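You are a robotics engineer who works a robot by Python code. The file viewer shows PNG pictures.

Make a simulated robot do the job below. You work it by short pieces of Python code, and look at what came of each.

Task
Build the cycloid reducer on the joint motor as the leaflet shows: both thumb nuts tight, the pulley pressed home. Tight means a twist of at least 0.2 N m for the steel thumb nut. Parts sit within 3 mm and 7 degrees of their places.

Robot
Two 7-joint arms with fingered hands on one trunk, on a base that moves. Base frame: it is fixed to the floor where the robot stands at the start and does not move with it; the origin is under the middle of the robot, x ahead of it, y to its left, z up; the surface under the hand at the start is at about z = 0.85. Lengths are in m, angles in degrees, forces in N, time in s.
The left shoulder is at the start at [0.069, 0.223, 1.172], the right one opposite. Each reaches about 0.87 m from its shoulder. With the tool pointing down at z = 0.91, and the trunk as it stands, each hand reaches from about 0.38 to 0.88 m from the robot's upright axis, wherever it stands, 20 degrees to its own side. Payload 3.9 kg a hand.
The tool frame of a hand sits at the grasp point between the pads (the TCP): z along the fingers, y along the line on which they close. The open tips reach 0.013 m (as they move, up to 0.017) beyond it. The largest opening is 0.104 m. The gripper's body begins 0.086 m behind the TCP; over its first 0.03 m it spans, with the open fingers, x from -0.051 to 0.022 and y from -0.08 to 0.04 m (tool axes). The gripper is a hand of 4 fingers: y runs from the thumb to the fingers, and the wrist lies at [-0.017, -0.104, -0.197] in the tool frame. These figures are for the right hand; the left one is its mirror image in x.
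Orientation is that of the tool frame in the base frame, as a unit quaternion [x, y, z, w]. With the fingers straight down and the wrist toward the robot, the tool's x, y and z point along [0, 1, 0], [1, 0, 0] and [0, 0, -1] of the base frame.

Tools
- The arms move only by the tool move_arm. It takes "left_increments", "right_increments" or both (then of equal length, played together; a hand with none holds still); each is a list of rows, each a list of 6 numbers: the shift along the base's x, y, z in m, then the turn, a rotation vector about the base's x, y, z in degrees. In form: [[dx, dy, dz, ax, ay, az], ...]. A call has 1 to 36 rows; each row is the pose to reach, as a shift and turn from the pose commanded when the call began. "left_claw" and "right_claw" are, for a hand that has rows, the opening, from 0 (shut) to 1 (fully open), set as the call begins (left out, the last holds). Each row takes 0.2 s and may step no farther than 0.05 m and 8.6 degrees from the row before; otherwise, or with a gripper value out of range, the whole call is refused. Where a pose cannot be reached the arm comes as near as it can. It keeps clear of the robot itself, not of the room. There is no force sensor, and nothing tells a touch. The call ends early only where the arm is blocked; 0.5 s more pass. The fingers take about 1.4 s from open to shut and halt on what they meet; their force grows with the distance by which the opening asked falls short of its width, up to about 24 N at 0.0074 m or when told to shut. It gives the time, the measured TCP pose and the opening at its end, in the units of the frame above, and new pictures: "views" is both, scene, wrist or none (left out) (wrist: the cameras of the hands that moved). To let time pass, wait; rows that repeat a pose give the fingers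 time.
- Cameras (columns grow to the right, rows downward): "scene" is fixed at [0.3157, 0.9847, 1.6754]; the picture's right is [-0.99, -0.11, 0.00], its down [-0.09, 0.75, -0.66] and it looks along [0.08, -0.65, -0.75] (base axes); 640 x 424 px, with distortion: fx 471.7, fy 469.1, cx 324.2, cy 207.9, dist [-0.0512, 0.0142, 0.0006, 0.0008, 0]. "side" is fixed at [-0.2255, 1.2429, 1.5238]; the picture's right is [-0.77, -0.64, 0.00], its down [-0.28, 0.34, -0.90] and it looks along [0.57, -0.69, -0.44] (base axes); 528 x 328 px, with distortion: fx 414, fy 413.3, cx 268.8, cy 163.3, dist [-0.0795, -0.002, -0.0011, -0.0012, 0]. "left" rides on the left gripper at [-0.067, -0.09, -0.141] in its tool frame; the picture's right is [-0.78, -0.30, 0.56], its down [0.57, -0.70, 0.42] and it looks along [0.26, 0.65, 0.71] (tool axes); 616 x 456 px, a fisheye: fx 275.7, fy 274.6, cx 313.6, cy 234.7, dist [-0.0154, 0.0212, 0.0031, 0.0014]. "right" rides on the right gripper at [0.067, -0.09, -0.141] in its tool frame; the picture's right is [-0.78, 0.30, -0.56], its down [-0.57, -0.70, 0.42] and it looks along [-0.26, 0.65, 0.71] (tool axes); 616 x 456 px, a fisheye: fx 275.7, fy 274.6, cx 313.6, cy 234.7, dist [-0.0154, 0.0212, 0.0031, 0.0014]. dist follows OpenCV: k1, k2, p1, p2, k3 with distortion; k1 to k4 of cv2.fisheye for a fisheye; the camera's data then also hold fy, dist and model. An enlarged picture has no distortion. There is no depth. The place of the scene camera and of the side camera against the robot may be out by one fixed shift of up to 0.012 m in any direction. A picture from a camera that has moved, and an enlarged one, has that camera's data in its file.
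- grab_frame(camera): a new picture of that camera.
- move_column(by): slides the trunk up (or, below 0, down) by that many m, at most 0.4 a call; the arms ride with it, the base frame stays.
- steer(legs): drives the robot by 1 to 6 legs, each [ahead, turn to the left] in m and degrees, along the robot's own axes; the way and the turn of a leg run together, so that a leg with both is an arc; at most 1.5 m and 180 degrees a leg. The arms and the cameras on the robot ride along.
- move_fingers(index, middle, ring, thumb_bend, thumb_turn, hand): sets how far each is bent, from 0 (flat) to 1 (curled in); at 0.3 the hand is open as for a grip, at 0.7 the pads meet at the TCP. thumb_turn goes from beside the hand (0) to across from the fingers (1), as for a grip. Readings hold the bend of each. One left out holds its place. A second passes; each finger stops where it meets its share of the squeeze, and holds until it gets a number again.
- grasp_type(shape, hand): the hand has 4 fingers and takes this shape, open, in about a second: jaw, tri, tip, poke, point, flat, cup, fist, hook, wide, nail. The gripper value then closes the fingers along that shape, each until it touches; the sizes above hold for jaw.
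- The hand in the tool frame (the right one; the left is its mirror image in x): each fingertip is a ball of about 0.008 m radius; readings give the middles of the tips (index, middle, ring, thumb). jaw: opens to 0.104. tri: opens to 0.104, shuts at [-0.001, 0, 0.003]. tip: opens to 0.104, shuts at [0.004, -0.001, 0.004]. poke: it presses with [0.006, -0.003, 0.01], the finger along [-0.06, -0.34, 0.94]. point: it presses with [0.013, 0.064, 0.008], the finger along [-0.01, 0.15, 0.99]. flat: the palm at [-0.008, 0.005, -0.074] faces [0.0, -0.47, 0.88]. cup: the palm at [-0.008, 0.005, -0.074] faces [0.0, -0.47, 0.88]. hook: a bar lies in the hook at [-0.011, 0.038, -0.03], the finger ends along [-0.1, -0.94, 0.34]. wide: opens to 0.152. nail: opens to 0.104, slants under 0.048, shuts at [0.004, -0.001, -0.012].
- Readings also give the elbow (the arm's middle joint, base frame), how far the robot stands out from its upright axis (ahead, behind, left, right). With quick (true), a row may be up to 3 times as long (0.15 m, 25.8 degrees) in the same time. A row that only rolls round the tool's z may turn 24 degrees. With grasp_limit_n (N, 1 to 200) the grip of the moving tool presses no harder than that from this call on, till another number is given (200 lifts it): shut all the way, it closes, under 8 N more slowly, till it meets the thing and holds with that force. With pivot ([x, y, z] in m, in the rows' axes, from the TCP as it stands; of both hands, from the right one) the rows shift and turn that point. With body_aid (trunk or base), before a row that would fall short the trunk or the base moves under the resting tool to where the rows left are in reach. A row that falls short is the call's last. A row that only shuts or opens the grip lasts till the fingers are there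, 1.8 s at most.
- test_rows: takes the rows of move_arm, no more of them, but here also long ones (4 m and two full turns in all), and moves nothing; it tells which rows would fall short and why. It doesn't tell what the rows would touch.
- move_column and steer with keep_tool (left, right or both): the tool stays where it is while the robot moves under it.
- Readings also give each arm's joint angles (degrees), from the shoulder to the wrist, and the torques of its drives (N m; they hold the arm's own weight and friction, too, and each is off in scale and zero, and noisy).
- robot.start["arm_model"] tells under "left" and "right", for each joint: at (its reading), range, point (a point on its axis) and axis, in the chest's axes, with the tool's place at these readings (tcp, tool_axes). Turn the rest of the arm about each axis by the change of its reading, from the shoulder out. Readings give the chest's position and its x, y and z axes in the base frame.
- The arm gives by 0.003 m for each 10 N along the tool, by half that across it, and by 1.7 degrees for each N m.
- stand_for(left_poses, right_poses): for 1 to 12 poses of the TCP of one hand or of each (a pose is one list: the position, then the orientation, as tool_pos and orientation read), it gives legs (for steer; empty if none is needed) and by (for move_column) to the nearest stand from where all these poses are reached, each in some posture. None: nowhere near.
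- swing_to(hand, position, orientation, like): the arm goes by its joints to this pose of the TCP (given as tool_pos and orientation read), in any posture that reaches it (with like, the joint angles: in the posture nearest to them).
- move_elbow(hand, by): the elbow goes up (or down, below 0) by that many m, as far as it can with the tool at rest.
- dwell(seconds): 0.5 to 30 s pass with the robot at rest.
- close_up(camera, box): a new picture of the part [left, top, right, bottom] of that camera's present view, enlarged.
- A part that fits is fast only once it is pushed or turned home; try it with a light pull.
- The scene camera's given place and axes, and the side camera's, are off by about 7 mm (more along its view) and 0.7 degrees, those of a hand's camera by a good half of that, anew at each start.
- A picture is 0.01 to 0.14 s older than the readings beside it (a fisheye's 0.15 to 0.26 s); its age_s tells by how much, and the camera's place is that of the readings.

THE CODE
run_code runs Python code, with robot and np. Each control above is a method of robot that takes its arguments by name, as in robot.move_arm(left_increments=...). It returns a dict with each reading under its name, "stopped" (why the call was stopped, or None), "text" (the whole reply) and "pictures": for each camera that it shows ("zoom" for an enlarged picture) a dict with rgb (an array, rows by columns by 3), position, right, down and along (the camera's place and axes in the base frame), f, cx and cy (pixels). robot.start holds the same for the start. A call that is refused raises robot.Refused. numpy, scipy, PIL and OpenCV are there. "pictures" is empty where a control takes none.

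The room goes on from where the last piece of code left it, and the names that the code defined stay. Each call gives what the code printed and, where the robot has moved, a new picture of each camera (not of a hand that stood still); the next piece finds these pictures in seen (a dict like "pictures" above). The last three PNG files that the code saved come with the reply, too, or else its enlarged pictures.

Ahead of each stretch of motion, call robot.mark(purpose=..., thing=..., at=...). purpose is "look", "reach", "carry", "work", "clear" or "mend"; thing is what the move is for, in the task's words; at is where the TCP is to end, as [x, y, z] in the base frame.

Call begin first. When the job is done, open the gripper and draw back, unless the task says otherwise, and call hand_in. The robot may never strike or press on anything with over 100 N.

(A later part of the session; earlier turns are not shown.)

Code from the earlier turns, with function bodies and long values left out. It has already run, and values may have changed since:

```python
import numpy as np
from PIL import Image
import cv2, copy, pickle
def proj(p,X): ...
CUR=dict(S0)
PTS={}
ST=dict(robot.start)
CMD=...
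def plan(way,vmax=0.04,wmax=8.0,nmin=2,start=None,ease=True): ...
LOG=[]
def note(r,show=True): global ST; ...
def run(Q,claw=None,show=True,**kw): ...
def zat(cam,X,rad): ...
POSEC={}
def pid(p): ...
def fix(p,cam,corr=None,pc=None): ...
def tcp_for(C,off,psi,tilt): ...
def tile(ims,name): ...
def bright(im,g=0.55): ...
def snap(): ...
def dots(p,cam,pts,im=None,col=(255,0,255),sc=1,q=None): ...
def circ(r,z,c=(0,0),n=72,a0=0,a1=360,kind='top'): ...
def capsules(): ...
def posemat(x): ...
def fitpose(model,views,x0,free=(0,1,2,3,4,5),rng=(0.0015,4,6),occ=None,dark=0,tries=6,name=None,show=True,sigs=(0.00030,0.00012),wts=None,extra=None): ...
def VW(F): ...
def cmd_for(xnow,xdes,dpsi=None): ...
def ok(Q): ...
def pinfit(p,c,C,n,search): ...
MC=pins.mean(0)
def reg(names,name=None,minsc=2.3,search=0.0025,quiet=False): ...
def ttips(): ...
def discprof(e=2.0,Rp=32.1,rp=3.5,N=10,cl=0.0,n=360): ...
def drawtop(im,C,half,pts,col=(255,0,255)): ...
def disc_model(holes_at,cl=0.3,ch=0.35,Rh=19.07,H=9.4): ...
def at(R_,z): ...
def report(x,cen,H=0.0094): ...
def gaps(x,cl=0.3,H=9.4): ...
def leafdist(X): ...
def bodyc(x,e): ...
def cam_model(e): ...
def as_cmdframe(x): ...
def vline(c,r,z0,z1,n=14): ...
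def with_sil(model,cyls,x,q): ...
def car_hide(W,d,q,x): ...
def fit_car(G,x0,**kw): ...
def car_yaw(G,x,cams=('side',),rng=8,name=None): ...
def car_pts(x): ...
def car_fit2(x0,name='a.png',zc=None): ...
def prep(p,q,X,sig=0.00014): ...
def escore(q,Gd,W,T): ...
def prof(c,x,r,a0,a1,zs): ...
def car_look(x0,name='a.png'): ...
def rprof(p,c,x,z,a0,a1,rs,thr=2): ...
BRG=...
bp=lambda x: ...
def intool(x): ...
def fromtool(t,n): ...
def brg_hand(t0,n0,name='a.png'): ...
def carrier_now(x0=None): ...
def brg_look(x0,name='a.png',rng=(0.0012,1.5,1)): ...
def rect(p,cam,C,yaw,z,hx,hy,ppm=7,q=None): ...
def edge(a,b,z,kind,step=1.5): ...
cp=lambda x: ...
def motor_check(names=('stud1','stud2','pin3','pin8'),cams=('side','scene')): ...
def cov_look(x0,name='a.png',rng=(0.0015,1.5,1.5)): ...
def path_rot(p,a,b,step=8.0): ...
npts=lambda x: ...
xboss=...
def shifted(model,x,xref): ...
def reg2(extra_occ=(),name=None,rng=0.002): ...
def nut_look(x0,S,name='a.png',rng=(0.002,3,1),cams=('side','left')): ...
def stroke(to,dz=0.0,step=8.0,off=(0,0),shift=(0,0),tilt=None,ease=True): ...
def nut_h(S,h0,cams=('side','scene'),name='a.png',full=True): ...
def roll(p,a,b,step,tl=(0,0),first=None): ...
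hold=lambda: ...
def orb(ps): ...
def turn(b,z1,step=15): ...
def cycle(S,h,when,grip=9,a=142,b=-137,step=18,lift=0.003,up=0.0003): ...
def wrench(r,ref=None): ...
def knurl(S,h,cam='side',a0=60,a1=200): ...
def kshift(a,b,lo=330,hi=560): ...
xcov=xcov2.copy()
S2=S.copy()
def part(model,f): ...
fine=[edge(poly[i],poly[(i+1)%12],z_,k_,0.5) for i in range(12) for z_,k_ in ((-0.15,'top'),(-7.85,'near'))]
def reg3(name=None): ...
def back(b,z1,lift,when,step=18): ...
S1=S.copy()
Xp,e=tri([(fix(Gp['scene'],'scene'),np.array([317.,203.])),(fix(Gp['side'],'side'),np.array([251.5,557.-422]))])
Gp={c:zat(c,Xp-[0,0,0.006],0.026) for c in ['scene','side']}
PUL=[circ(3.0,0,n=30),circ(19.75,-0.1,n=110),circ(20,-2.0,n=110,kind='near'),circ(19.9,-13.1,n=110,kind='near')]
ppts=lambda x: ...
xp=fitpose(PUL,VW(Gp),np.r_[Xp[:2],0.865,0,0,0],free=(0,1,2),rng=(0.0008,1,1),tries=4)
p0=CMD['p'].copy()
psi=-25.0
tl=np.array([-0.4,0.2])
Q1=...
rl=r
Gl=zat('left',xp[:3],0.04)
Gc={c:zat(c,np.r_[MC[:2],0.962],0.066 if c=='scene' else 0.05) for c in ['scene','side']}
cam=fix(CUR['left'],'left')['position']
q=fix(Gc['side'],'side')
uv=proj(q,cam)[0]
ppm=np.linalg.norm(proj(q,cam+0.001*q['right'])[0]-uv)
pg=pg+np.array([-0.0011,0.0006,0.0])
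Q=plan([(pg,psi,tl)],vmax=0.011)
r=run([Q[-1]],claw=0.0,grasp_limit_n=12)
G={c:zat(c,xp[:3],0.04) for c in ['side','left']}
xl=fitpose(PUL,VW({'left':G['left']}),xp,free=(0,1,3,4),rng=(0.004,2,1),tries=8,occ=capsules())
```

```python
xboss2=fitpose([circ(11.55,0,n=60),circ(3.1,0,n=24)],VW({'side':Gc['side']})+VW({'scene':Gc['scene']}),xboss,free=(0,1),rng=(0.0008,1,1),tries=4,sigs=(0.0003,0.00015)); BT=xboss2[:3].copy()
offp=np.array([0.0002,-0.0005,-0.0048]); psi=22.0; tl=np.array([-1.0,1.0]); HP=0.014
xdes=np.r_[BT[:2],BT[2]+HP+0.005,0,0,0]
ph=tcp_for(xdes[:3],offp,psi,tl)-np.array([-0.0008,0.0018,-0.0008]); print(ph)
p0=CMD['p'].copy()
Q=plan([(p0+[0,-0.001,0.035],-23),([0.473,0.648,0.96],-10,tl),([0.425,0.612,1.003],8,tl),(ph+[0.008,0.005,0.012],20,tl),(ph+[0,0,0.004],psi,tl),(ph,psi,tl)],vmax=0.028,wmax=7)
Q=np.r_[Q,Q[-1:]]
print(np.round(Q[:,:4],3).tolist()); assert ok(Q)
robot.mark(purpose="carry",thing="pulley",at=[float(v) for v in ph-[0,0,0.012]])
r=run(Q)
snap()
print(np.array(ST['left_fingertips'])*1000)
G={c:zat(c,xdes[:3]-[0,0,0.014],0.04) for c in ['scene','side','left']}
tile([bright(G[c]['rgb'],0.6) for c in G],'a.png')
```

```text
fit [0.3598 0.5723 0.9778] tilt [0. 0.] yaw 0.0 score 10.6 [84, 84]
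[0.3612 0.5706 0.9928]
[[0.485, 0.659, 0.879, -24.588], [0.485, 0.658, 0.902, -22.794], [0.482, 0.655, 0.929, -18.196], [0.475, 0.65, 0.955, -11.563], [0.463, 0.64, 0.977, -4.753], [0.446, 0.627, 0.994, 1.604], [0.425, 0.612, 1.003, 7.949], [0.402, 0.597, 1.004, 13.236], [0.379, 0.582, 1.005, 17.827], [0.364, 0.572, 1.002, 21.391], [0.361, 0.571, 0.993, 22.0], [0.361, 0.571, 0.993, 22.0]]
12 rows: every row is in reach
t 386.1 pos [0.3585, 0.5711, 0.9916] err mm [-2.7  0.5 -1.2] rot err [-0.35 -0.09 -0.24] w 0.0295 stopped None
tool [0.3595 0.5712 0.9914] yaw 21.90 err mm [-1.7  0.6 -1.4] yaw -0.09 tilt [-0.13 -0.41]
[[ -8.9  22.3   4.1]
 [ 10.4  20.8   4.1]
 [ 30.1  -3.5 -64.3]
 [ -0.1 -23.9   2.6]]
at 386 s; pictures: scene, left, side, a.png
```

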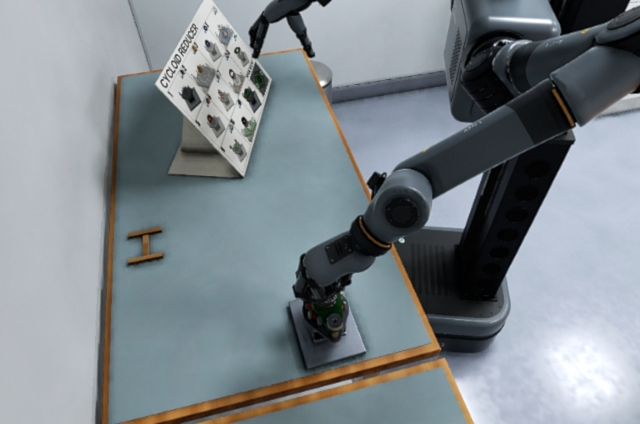

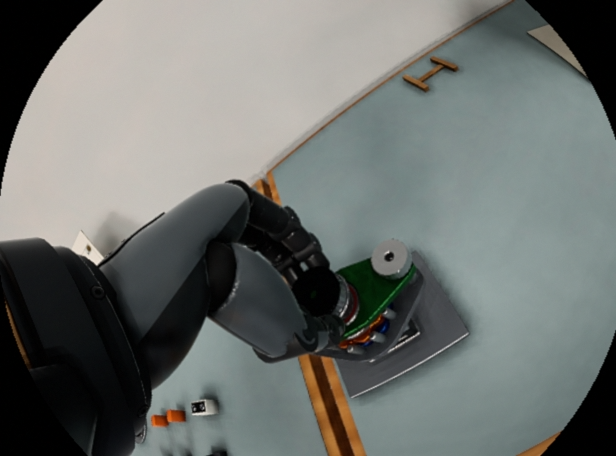

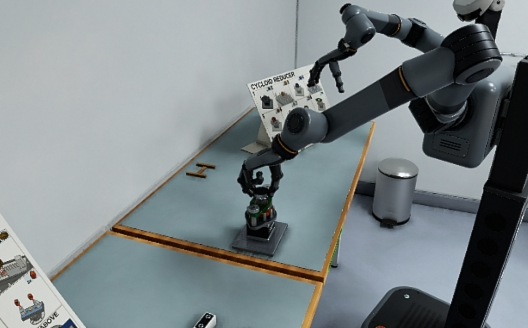

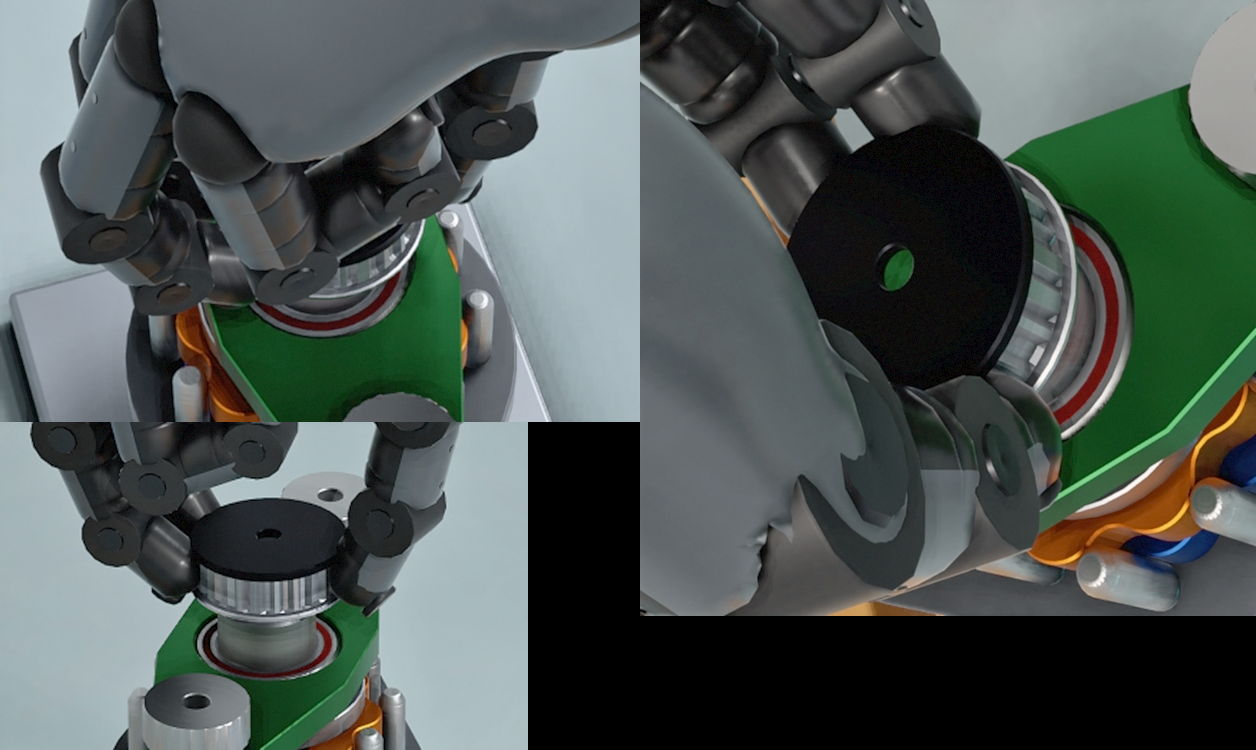

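```python
PTS['nutA']=S1+[0,0,0.00745]; PTS['nutB']=S2+[0,0,0.00755]
reg(['pin1','pin2','nutA'],search=0.003)
def pul_look(x0,name='a.png',rng=(0.0015,3,1)):
    G={c:zat(c,x0[:3]-[0,0,0.010],0.03) for c in ['side','left']}
    for cs in (['left'],['side'],['side','left']):
        xa=fitpose(PUL,VW({c:G[c] for c in cs}),x0,free=(0,1,2,3,4) if cs!=['side'] else (0,2,3,4),rng=rng,tries=6,occ=capsules(),show=False,sigs=(0.0003,0.00013)); n=posemat(xa)[:,2]
        print(cs,'top',np.round((xa[:3]-BT)*1000,2),'tilt',np.round(xa[3:5],1),'bottom',np.round((xa[:3]-HP*n-BT)*1000,2))
    P=np.concatenate([m['P'] for m in PUL[:2]+PUL[3:]])
    tile([dots(G[c],c,P@posemat(xa).T+xa[:3],im=bright(G[c]['rgb'],0.6)) for c in G],name); return xa,G
xa,G=pul_look(xdes)
```

```text
pin1 [-3.35 -2.67] s 2.9 | pin2 [-3.13  2.29] s 2.6 | nutA [-0.52 -1.22] s 4.4 | 
reg [ 0.02 -0.01 -0.02] [ 3.39  1.14 -0.73] res [18.1 31.6  7.9]
['left'] top [ 2.72  0.88 16.37] tilt [-0.4 -1. ] bottom [2.96 0.78 2.37]
['side'] top [-0.8   0.   19.09] tilt [0.6 1.6] bottom [-1.2   0.16  5.09]
['side', 'left'] top [ 0.58 -1.23 17.98] tilt [0.2 2. ] bottom [ 0.09 -1.18  3.99]
at 386 s; pictures: a.png
```

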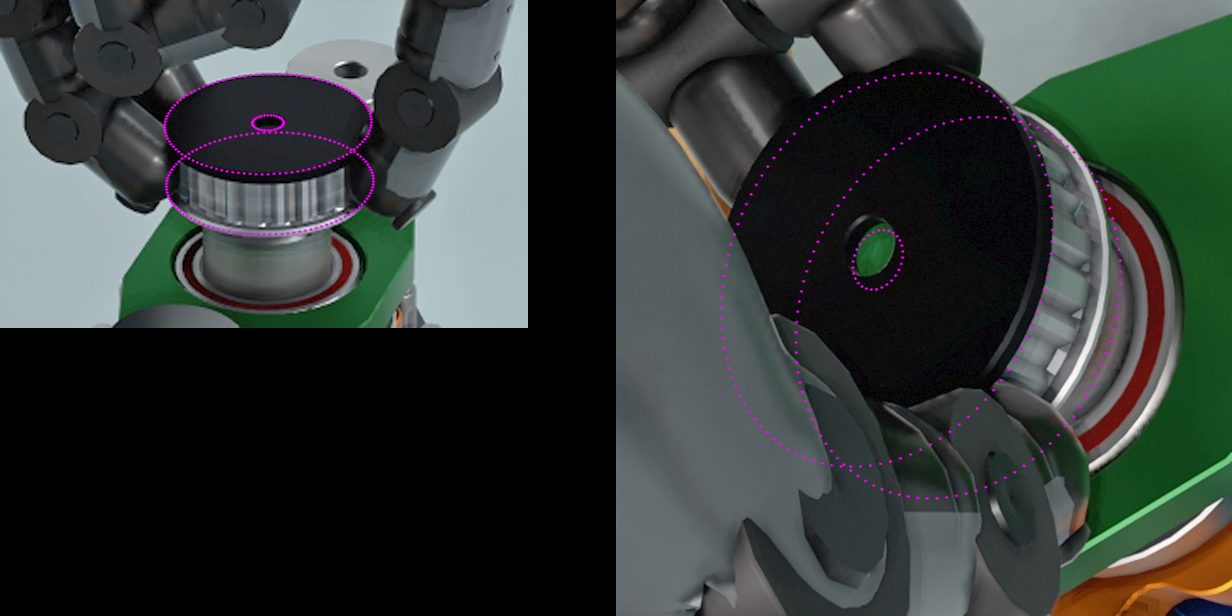

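```python
xbr=fitpose(BRG[:2],VW({'side':zat('side',np.r_[BT[:2],0.964],0.024)}),np.r_[BT[:2],0.9641,0,0,0],free=(2,),rng=(0.0006,1,1),tries=3,extra=lambda W,d,q:((W-BT)[:,:2]*d[:,:2]).sum(1)>0)
REG4=part(fine,lambda P:(P[:,0]<-16)&(P[:,0]>-42)&((P[:,1]>0)|(P[:,2]>-1)))+part(fine,lambda P:(P[:,0]<0)&(P[:,0]>-16)&(P[:,1]>0))+shifted([circ(14.5,0,n=40,a0=-130,a1=-75),circ(16.5,0,n=40,a0=-130,a1=-75)],xbr,xcov)+shifted([circ(3.55,0,n=40),circ(12.72,0,n=100)],np.r_[PTS['nutA'],0,0,0],xcov)
def reg4(name=None):
    key=pid(CUR['left']); POSEC.pop(key,None)
    p=zat('left',xcov[:3]+posemat(xcov)@[-0.033,0,0.003],0.04); x=fitpose(REG4,VW({'left':p}),xcov,free=(0,1,2),rng=(0.0025,1,0.5),tries=6,occ=capsules(),show=False,sigs=(0.0004,0.00015),name=name)
    POSEC[key]=np.r_[0,0,0,xcov[:3]-x[:3]]; print('reg4',np.round(POSEC[key][3:]*1000,2))
reg4('b.png')
xa,G=pul_look(np.r_[BT+[-0.0005,0,0.019],0.4,1.5,0],rng=(0.001,2,1))
```

```text
fit [0.3598 0.5723 0.9646] tilt [0. 0.] yaw 0.0 score 11.7 [73]
reg4 [0.2  0.89 0.65]
['left'] top [-0.9  -0.05 18.87] tilt [-0.8  0.2] bottom [-0.95 -0.25  4.87]
['side'] top [-0.83  0.   19.09] tilt [0.7 1.5] bottom [-1.21  0.18  5.1 ]
['side', 'left'] top [-0.62 -0.19 18.93] tilt [0.5 1.7] bottom [-1.05 -0.07  4.94]
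at 386 s; pictures: b.png, a.png
```

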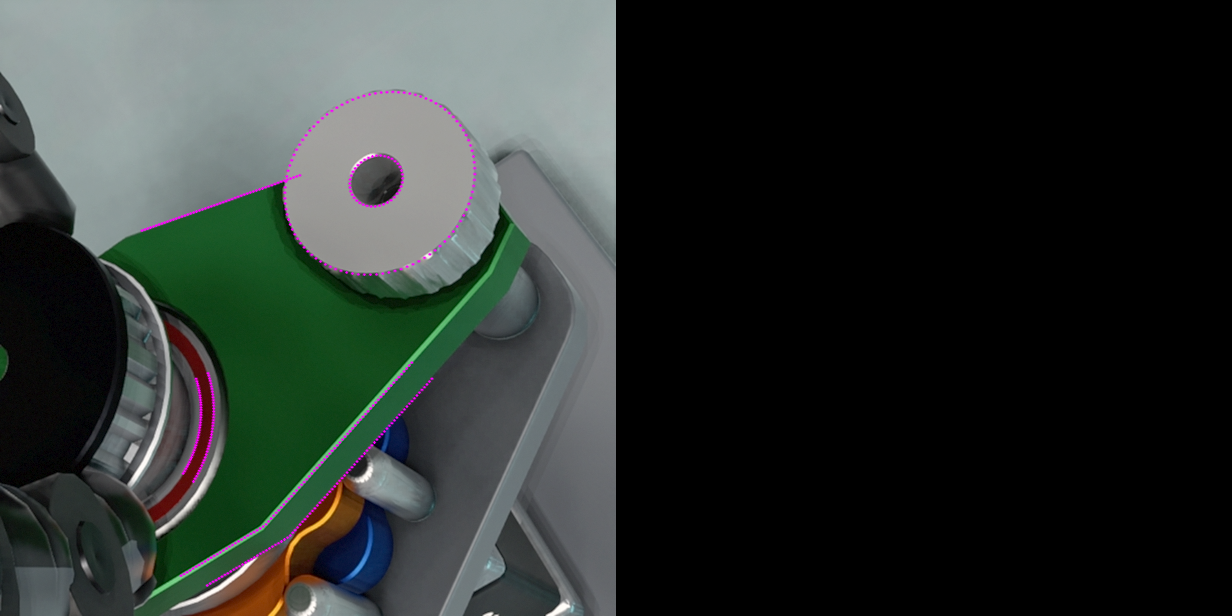

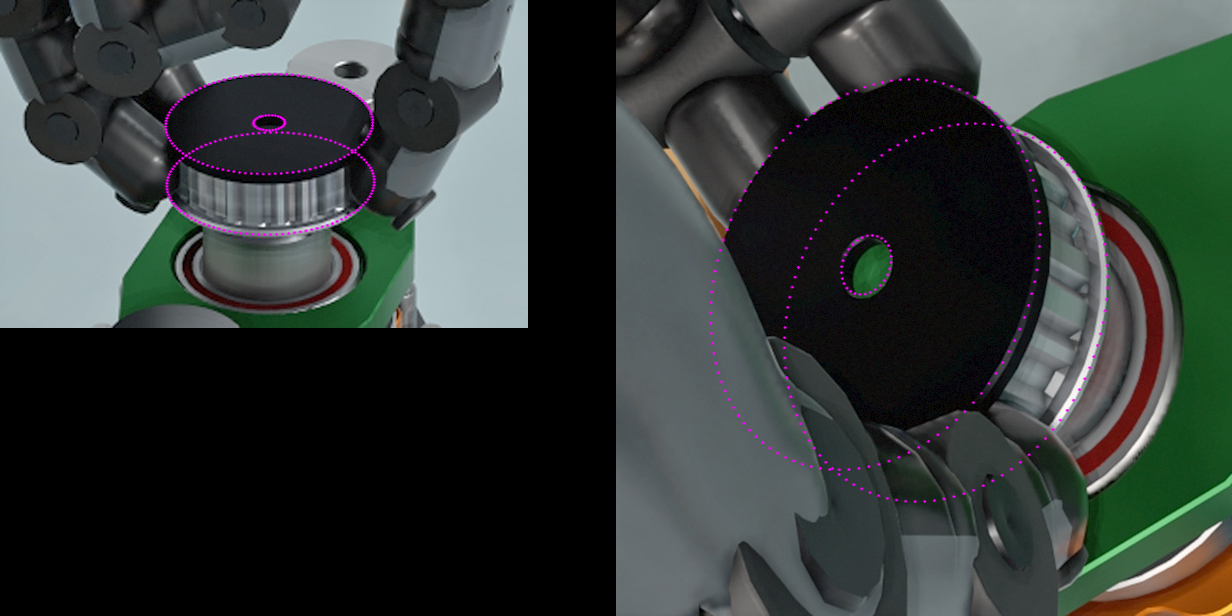

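```python
xnow=np.r_[BT+[-0.0007,-0.0001,0.01895],0.3,1.2,0]
xdes=np.r_[BT+[0,0,HP+0.0006],0,0,0]
c=cmd_for(xnow,xdes); print(c)
Q=plan([c],vmax=0.003,wmax=2); r=run(np.r_[Q,Q[-1:]]); psi,tl=c[1],c[2]
snap(); reg4(); tq0=np.array(r['left_joint torques']); r0=r
xa,G=pul_look(xdes,rng=(0.0008,1.5,1))
```

```text
(array([0.3619, 0.5707, 0.9885]), 22.015080625826236, array([-2.0002,  0.2721]))
t 387.0 pos [0.3612, 0.571, 0.9879] err mm [-0.7  0.3 -0.6] rot err [-0.66  0.01 -0.26] w 0.0292 stopped None
tool [0.3607 0.5713 0.9874] yaw 21.87 err mm [-1.3  0.6 -1.1] yaw -0.14 tilt [ 0.15 -0.44]
reg4 [0.8  0.93 0.5 ]
['left'] top [ 1.24  1.04 13.49] tilt [ 0.3 -0.9] bottom [ 1.46  1.11 -0.51]
['side'] top [ 1.29  0.   14.38] tilt [0.3 0.8] bottom [1.1  0.09 0.38]
['side', 'left'] top [ 0.86  0.38 14.66] tilt [0.2 0.7] bottom [0.68 0.43 0.66]
at 387 s; pictures: scene, left, side, a.png
```

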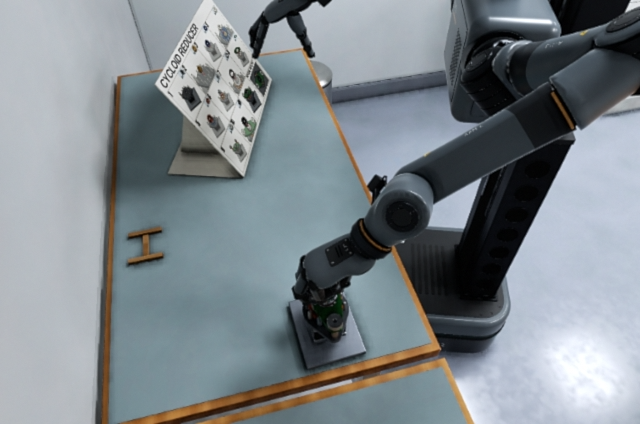

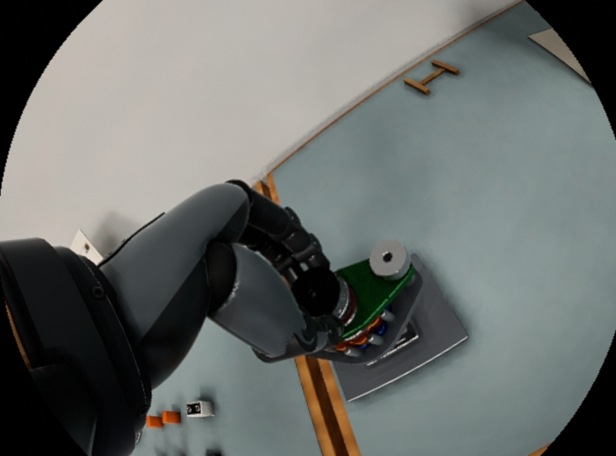

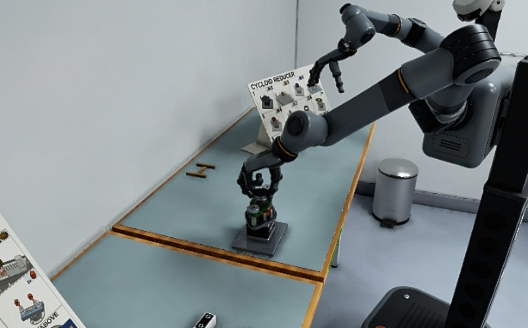

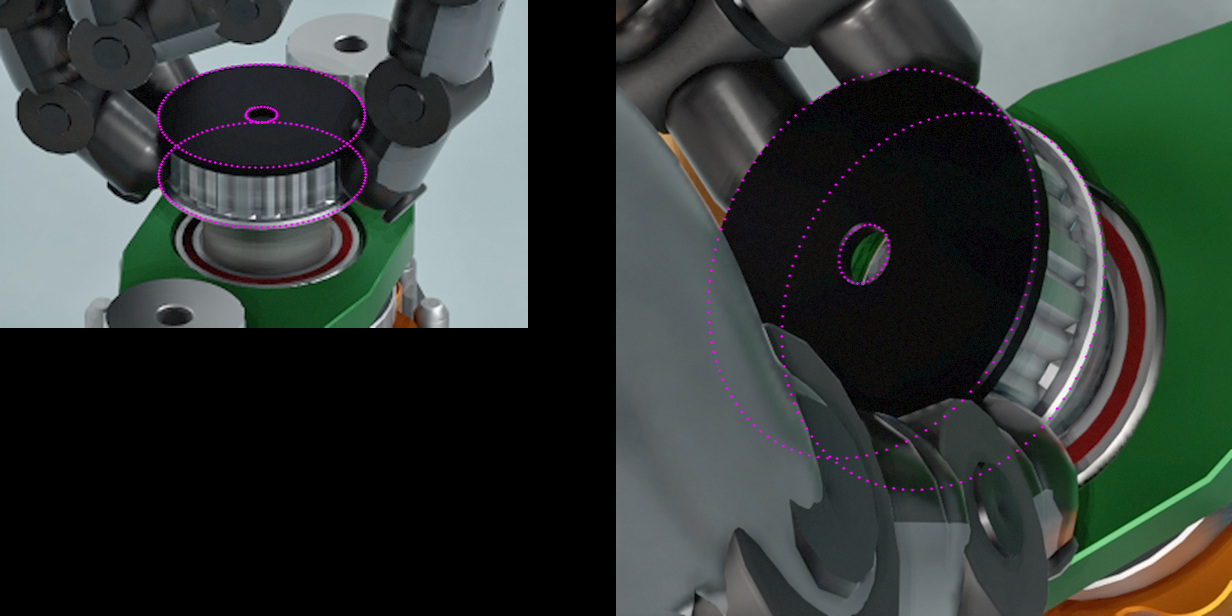

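```python
p0=CMD['p'].copy()
r=run([np.r_[p0+[-0.0005,-0.0003,dz],psi,tl] for dz in (-0.0008,-0.0022,-0.004,-0.006)])
print('load',np.round(wrench(r,tq0),1),np.array(ST['left_fingertips'])*1000)
snap(); reg4()
xa,G=pul_look(xdes-np.array([0,0,0.0045,0,0,0]),rng=(0.002,1.5,1))
```

```text
t 388.1 pos [0.3607, 0.5709, 0.9826] err mm [-0.7  0.5  0.1] rot err [-0.66  0.01 -0.26] w 0.0292 stopped None
load [-0.5 -3.2 -1.2  1.3 -0.7  0.9] [[ -8.9  22.3   4.1]
 [ 10.4  20.8   4.1]
 [ 30.   -4.3 -65.2]
 [ -0.1 -23.9   3.7]]
tool [0.3603 0.5705 0.9824] yaw 21.91 err mm [-1.1  0.1 -0.1] yaw -0.11 tilt [ 0.02 -0.52]
reg4 [0.82 1.69 0.45]
['left'] top [0.72 0.81 8.69] tilt [ 0.2 -1.1] bottom [ 0.99  0.85 -5.31]
['side'] top [0.02 0.   9.84] tilt [-0.   0.9] bottom [-0.19 -0.   -4.16]
['side', 'left'] top [0.26 0.11 9.78] tilt [0.4 0.4] bottom [ 0.15  0.22 -4.22]
at 388 s; pictures: scene, left, side, a.png
```

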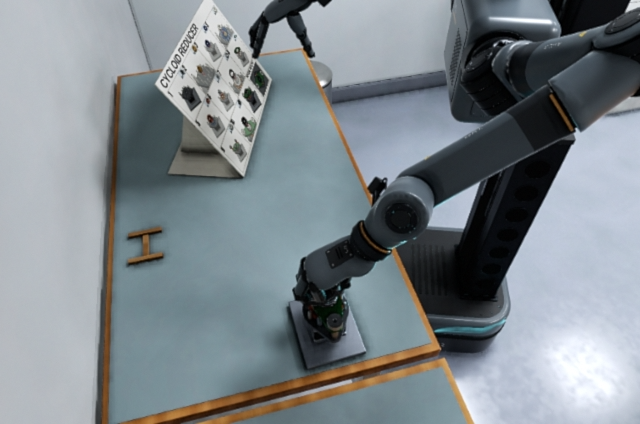

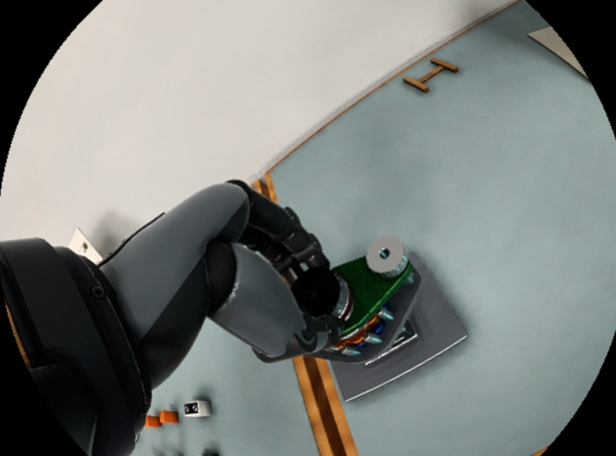

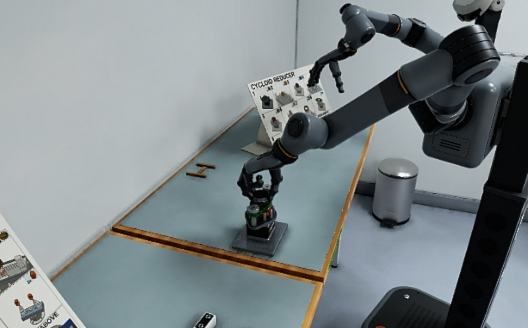

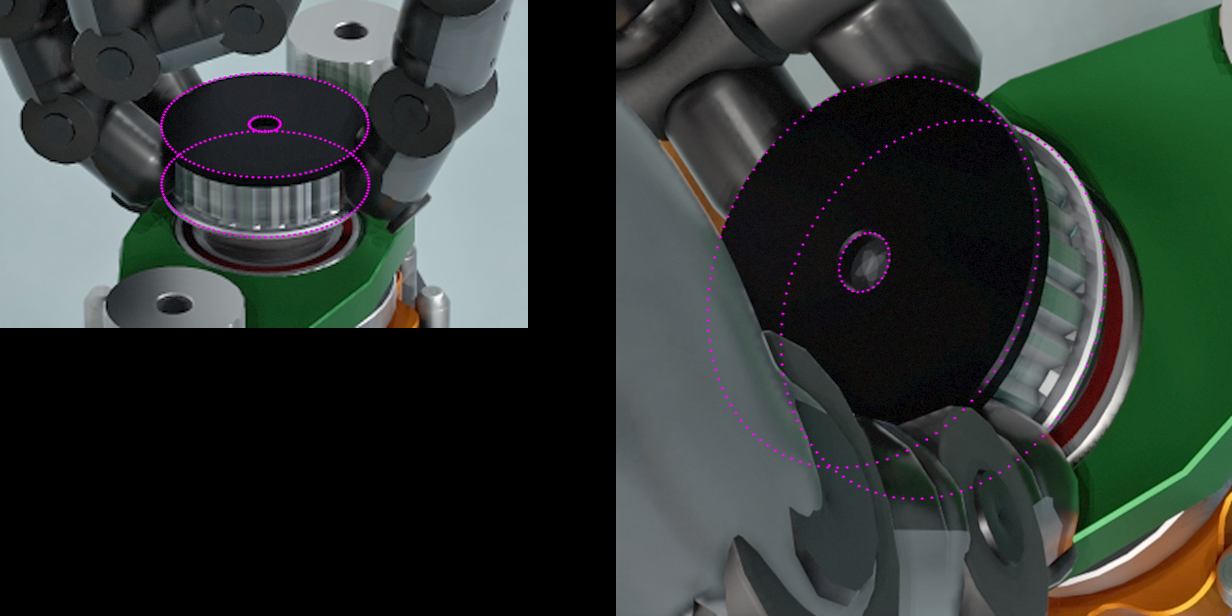

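```python
p0=CMD['p'].copy()
r=run([np.r_[p0+[0,0,dz],psi,tl] for dz in (-0.0015,-0.003,-0.0045)])
print('load',np.round(wrench(r,tq0),1),np.array(ST['left_fingertips'])*1000)
snap(); reg4()
xa,G=pul_look(np.r_[BT+[0,0,0.007],0,0,0],rng=(0.002,1.5,1))
```

```text
t 389.3 pos [0.3601, 0.569, 0.9761] err mm [-1.3 -1.4 -1.9] rot err [-0.66  0.01 -0.26] w 0.0277 stopped None
load [-2.1 -3.7  1.7  1.  -0.4  0.7] [[ -8.4  18.2   3.5]
 [ 11.1  18.9   3.3]
 [ 30.   -4.3 -65.2]
 [ -0.8 -20.9   2.4]]
tool [0.3618 0.5697 0.9781] yaw 21.86 err mm [ 0.3 -0.7  0.1] yaw -0.15 tilt [ 0.04 -0.54]
reg4 [-0.95  2.45 -0.81]
['left'] top [ 2.92 -1.1   2.25] tilt [0.7 0.1] bottom [  2.9   -0.93 -11.75]
['side'] top [-0.09  0.    6.79] tilt [0.9 1.8] bottom [-0.53  0.21 -7.2 ]
['side', 'left'] top [ 2.   -2.49  4.83] tilt [0.5 2.1] bottom [ 1.5  -2.37 -9.16]
at 391 s; pictures: scene, left, side, a.png
```

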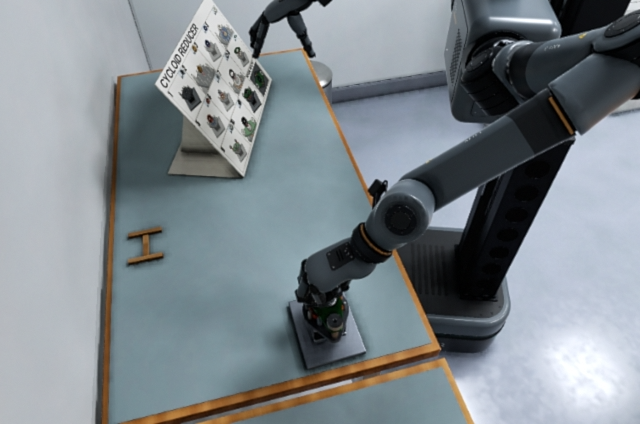

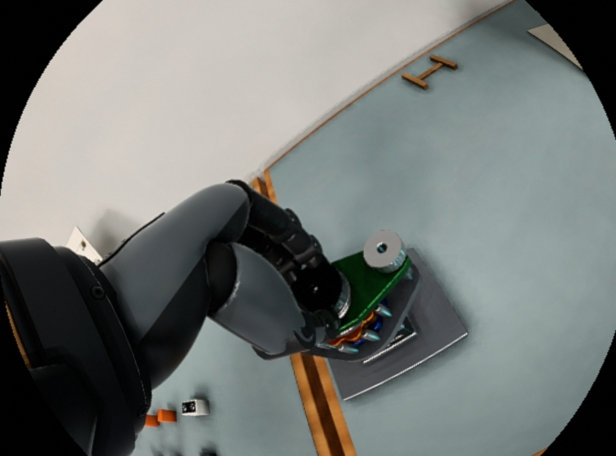

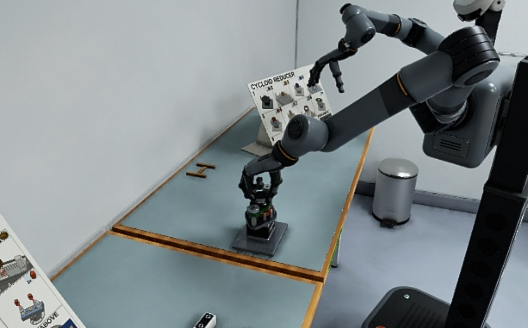

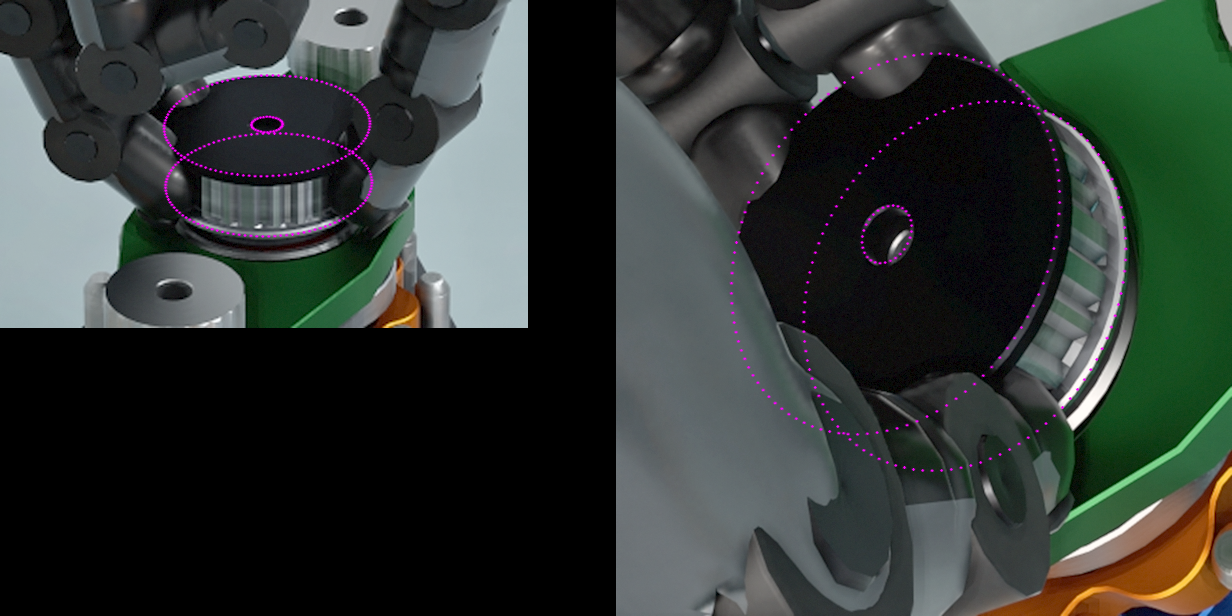

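```python
print(ST['time'],np.array(ST['left_fingertips'])*1000)
CUR['side']=robot.grab_frame(camera='side')['pictures']['side']; snap(); print(np.array(ST['left_fingertips'])*1000)
Zs=zat('side',BT+[0,0,0.0],0.03)
xs=fitpose(PUL,VW({'side':Zs}),np.r_[BT+[0,0,0.0068],0,0,0],free=(2,3,4),rng=(0.001,2,1),tries=6,occ=capsules(),sigs=(0.0003,0.00015)); print((xs[:3]-BT)*1000)
Image.fromarray(bright(Zs['rgb'],0.5)).resize((1056,656),Image.BICUBIC).save('a.png')
Image.fromarray(bright(zat('left',BT+[0,0,0.002],0.036)['rgb'],0.5)).save('b.png')
```

```text
389.3 [[ -8.4  18.2   3.5]
 [ 11.1  18.9   3.3]
 [ 30.   -4.3 -65.2]
 [ -0.8 -20.9   2.4]]
tool [0.3589 0.5712 0.9764] yaw 21.93 err mm [-2.5  0.8 -1.6] yaw -0.08 tilt [ 0.24 -0.36]
[[ -8.4  18.2   3.5]
 [ 11.1  18.9   3.3]
 [ 30.   -4.3 -65.2]
 [ -0.8 -20.9   2.4]]
fit [0.3598 0.5723 0.9846] tilt [1.3 0.5] yaw 0.0 score 6.7 [222]
[0.     0.     6.8048]
at 393 s; pictures: a.png, b.png
```

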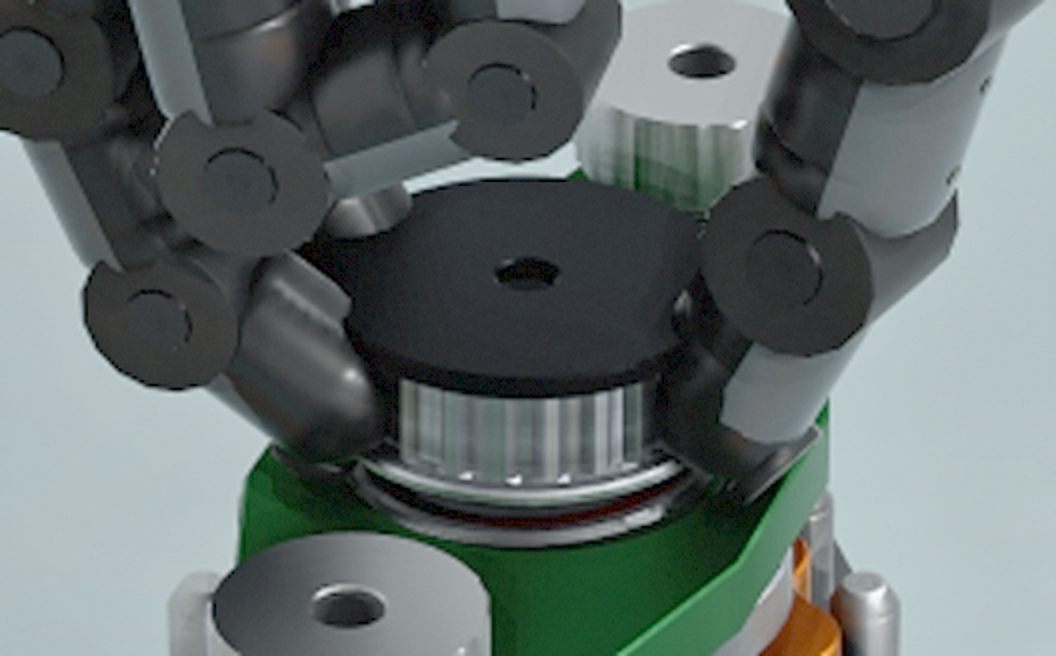

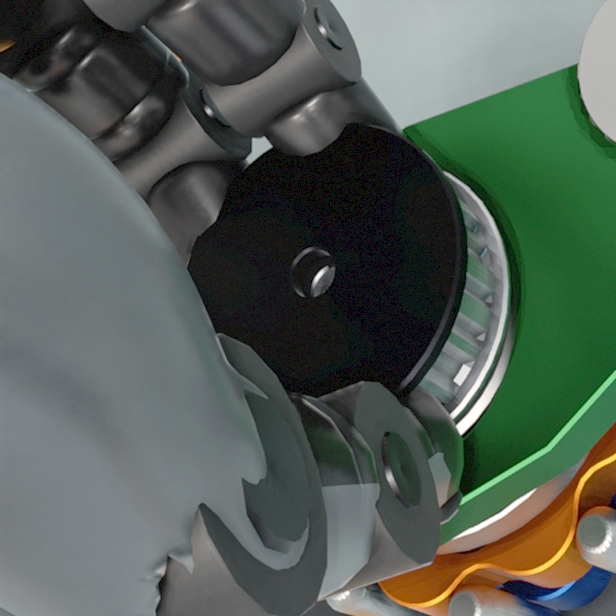

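```python
psi=22.0; tl=np.array([0.,0.])
POKE=np.array([-0.0068,0.001,0.003])
pk=tcp_for(np.r_[BT[:2],0],POKE,psi,tl)-np.array([-0.0006,0.0016,0]); pk[2]=1.004
robot.mark(purpose="clear",thing="pulley",at=[float(v) for v in pk])
r=run(hold(),claw=0.56)
p0=CMD['p'].copy()
Q=plan([(p0+[0,0,0.014],psi,tl),(pk,psi,tl)],vmax=0.014)
r=run(Q)
note(robot.grasp_type(shape='poke',hand='left'),False)
r=ST; print(np.array(ST['left_fingertips'])*1000)
CUR['side']=robot.grab_frame(camera='side')['pictures']['side']; snap(); reg4()
def pul_h(h0,name='a.png',rad=0.03):
    Zs=zat('side',BT+[0,0,0.0],rad)
    xs=fitpose(PUL,VW({'side':Zs}),np.r_[BT+[0,0,h0/1000],0,0,0],free=(2,),rng=(0.0025,2,1),tries=6,occ=capsules(),sigs=(0.0003,0.00015),show=False)
    xt=fitpose(PUL,VW({'side':Zs}),xs,free=(2,3,4),rng=(0.0005,1.5,1),tries=4,occ=capsules(),sigs=(0.0003,0.00015),show=False)
    print('pulley top over boss %.2f, tilt'%((xs[2]-BT[2])*1000),np.round(xt[3:5],1),'gap to cover %.2f'%((xs[2]-HP-0.9653)*1000))
    Zl=zat('left',BT+[0,0,0.004],0.036); P=np.concatenate([m['P'] for m in PUL[:2]])+xs[:3]
    tile([dots(Zs,'side',P,im=bright(Zs['rgb'],0.5)),dots(Zl,'left',P,im=bright(Zl['rgb'],0.5))],name); return (xs[2]-BT[2])*1000
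hp=pul_h(6.8); print('index',np.round((ttips()[0]-BT)*1000,1))
```

```text
t 394.1 pos [0.3606, 0.5689, 0.9772] err mm [-0.8 -1.5 -0.8] rot err [-0.66  0.01 -0.26] w 0.0586 stopped None
t 395.4 pos [0.3559, 0.5758, 1.0033] err mm [-1.  -0.8 -0.7] rot err [-0.54  0.23 -0.24] w 0.0589 stopped None
[[ -5.7  -3.2   1.8]
 [ 11.   -3.7 -43.5]
 [ 30.5  -7.3 -49.9]
 [-17.4   1.2 -34.2]]
tool [0.3553 0.5766 1.0013] yaw 21.99 err mm [-1.6 -0.  -2.7] yaw -0.01 tilt [ 0.11 -0.31]
reg4 [0.43 1.52 2.39]
pulley top over boss 2.45, tilt [-0.  -0.1] gap to cover 0.94
index [-4.9 -0.7 24.1]
at 397 s; pictures: scene, left, side, a.png
```

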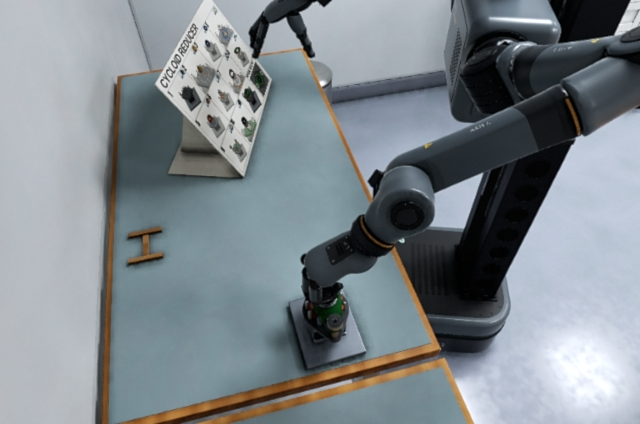

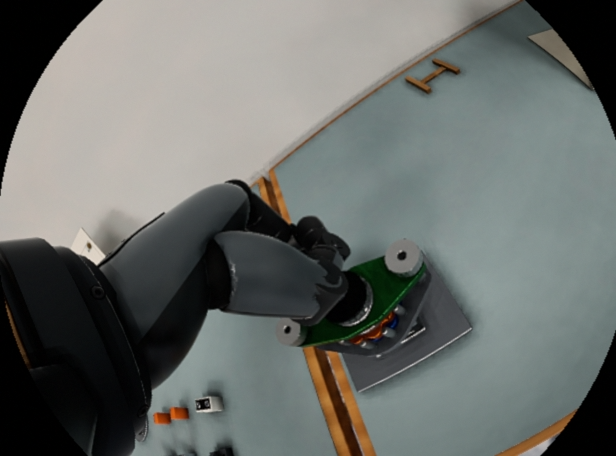

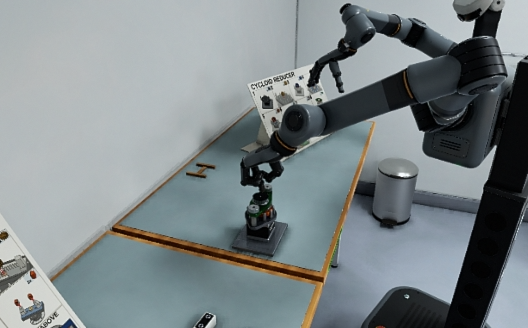

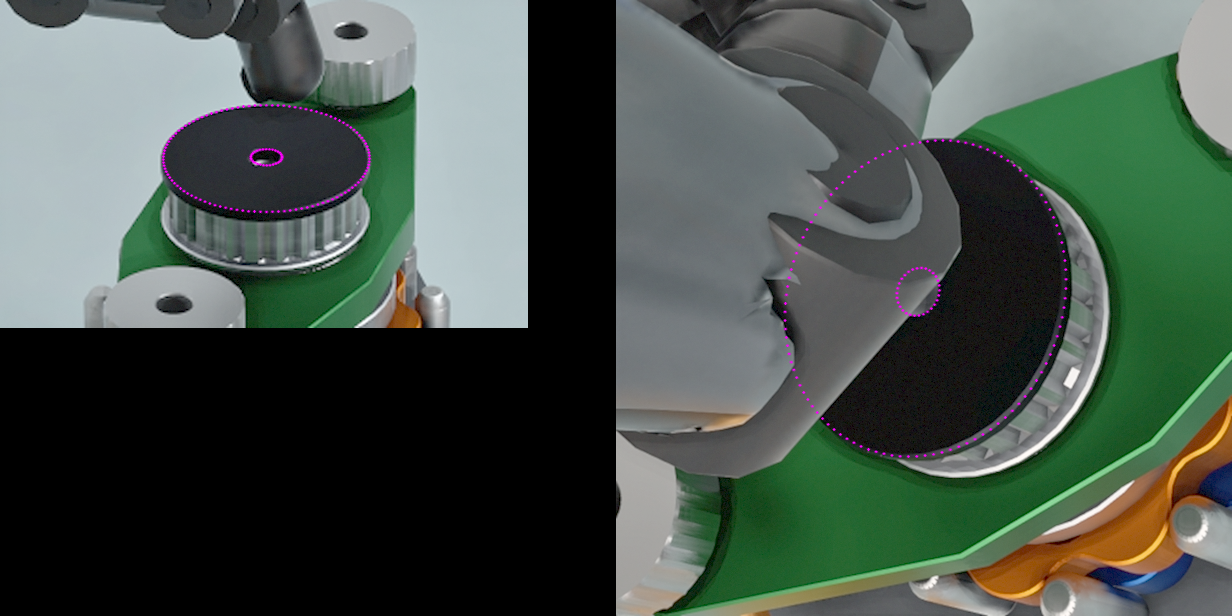

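```python
p0=CMD['p'].copy(); pc=p0+np.array([0.0046,0.0007,-0.0125])
robot.mark(purpose="work",thing="pulley",at=[float(v) for v in pc-[0,0,0.01]])
r=run(plan([(pc,psi,tl)],vmax=0.006)); tq0=np.array(r['left_joint torques'])
snap(); reg4(); print('index',np.round((ttips()[0]-BT)*1000,1))
r=run([np.r_[pc+[0,0,dz],psi,tl] for dz in (-0.002,-0.004,-0.006,-0.008)])
print('load',np.round(wrench(r,tq0),1),np.array(ST['left_fingertips'])[0]*1000)
CUR['side']=robot.grab_frame(camera='side')['pictures']['side']; snap(); reg4()
hp=pul_h(2.0); print('index',np.round((ttips()[0]-BT)*1000,1))
```

```text
t 398.1 pos [0.3601, 0.578, 0.9902] err mm [-1.4  0.7 -1.3] rot err [-0.48  0.32 -0.14] w 0.0001 stopped None
tool [0.3624 0.579  0.9888] yaw 21.88 err mm [ 0.9  1.7 -2.7] yaw -0.12 tilt [ 0.2 -0.4]
reg4 [-1.44  0.58  2.22]
index [-3.5 -0.7 12.5]
t 399.4 pos [0.3601, 0.5773, 0.9868] err mm [-1.4 -0.   3.3] rot err [-0.25  0.03 -0.08] w 0.0001 stopped None
load [ 0.5  1.9 -4.4 -1.5  0.7 -1. ] [-6.2 -9.9 -1. ]
tool [0.3603 0.5773 0.9866] yaw 21.98 err mm [-1.2 -0.   3.1] yaw -0.02 tilt [-0.08 -0.26]
reg4 [0.64 2.06 1.59]
pulley top over boss 3.22, tilt [1.3 0.7] gap to cover 1.70
index [-5.7 -2.4 11.5]
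at 399 s; pictures: scene, left, side, a.png
```

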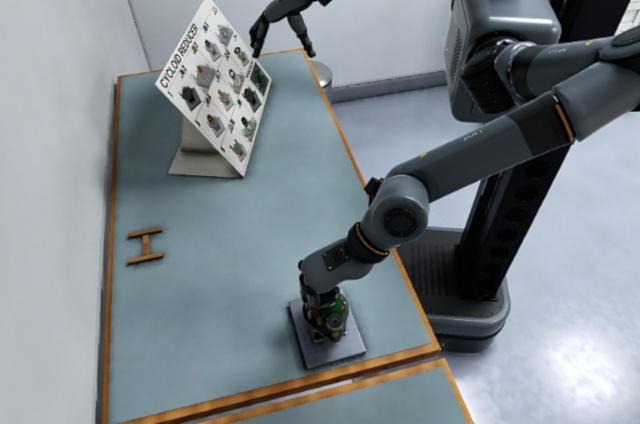

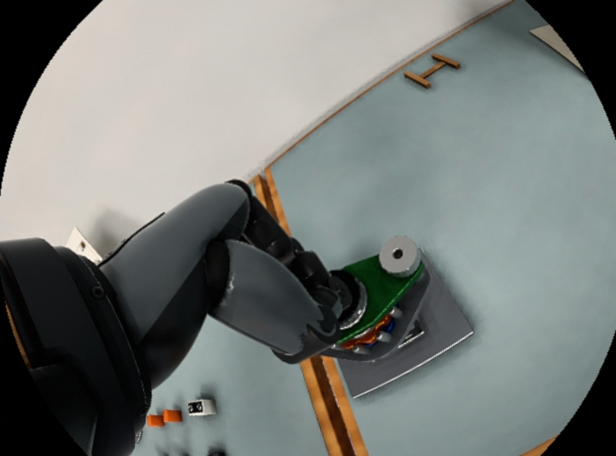

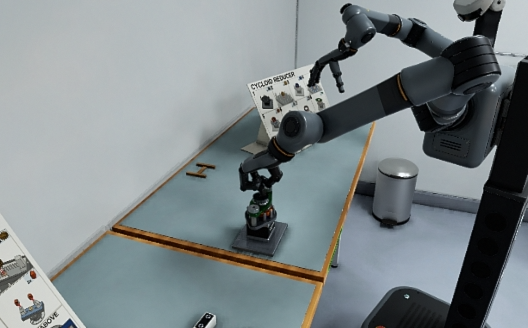

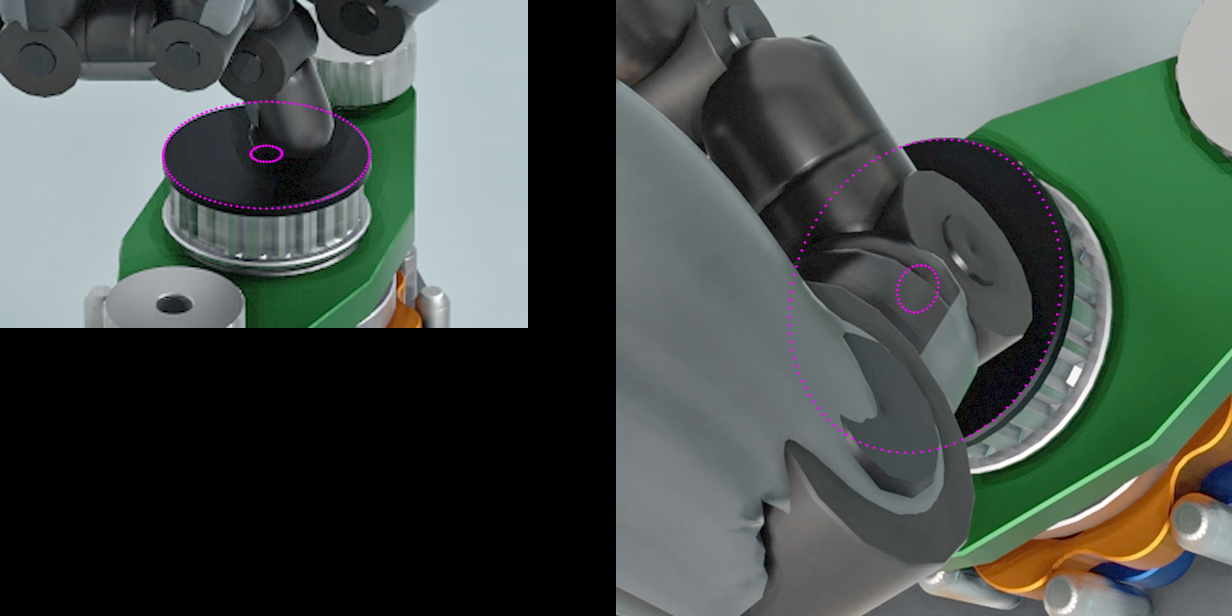

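```python
print(ST['left_bend'],ST['left_shape'],ST['left_grip_width'],[ (r_['time'],r_['left_fingertips'][0],r_['left_bend']) for r_ in LOG[-3:]])
Za=zat('side',BT+[0,0,0.0],0.028); Zb=zat('scene',BT+[0,0,0.0],0.03)
P=np.concatenate([m['P'] for m in PUL[:2]+[circ(19.9,-13.1,n=60)]])+BT+[0,0,0.00245]
Image.fromarray(cv2.resize(dots(Za,'side',P[::2],im=bright(Za['rgb'],0.45)),None,fx=2,fy=2,interpolation=cv2.INTER_CUBIC)).save('a.png')
Image.fromarray(dots(Zb,'scene',P[::2],im=bright(Zb['rgb'],0.5))).save('b.png')
```

```text
[0.74, 0.93, 0.95, 1.0, 0.85] poke 0.0001 [(397.0, [-0.0057, -0.0032, 0.0018], [0.72, 0.92, 0.93, 1.0, 0.85]), (398.1, [-0.0057, -0.0073, 0.0008], [0.73, 0.93, 0.95, 1.0, 0.85]), (399.4, [-0.0062, -0.0099, -0.001], [0.74, 0.93, 0.95, 1.0, 0.85])]
at 399 s; pictures: a.png, b.png
```

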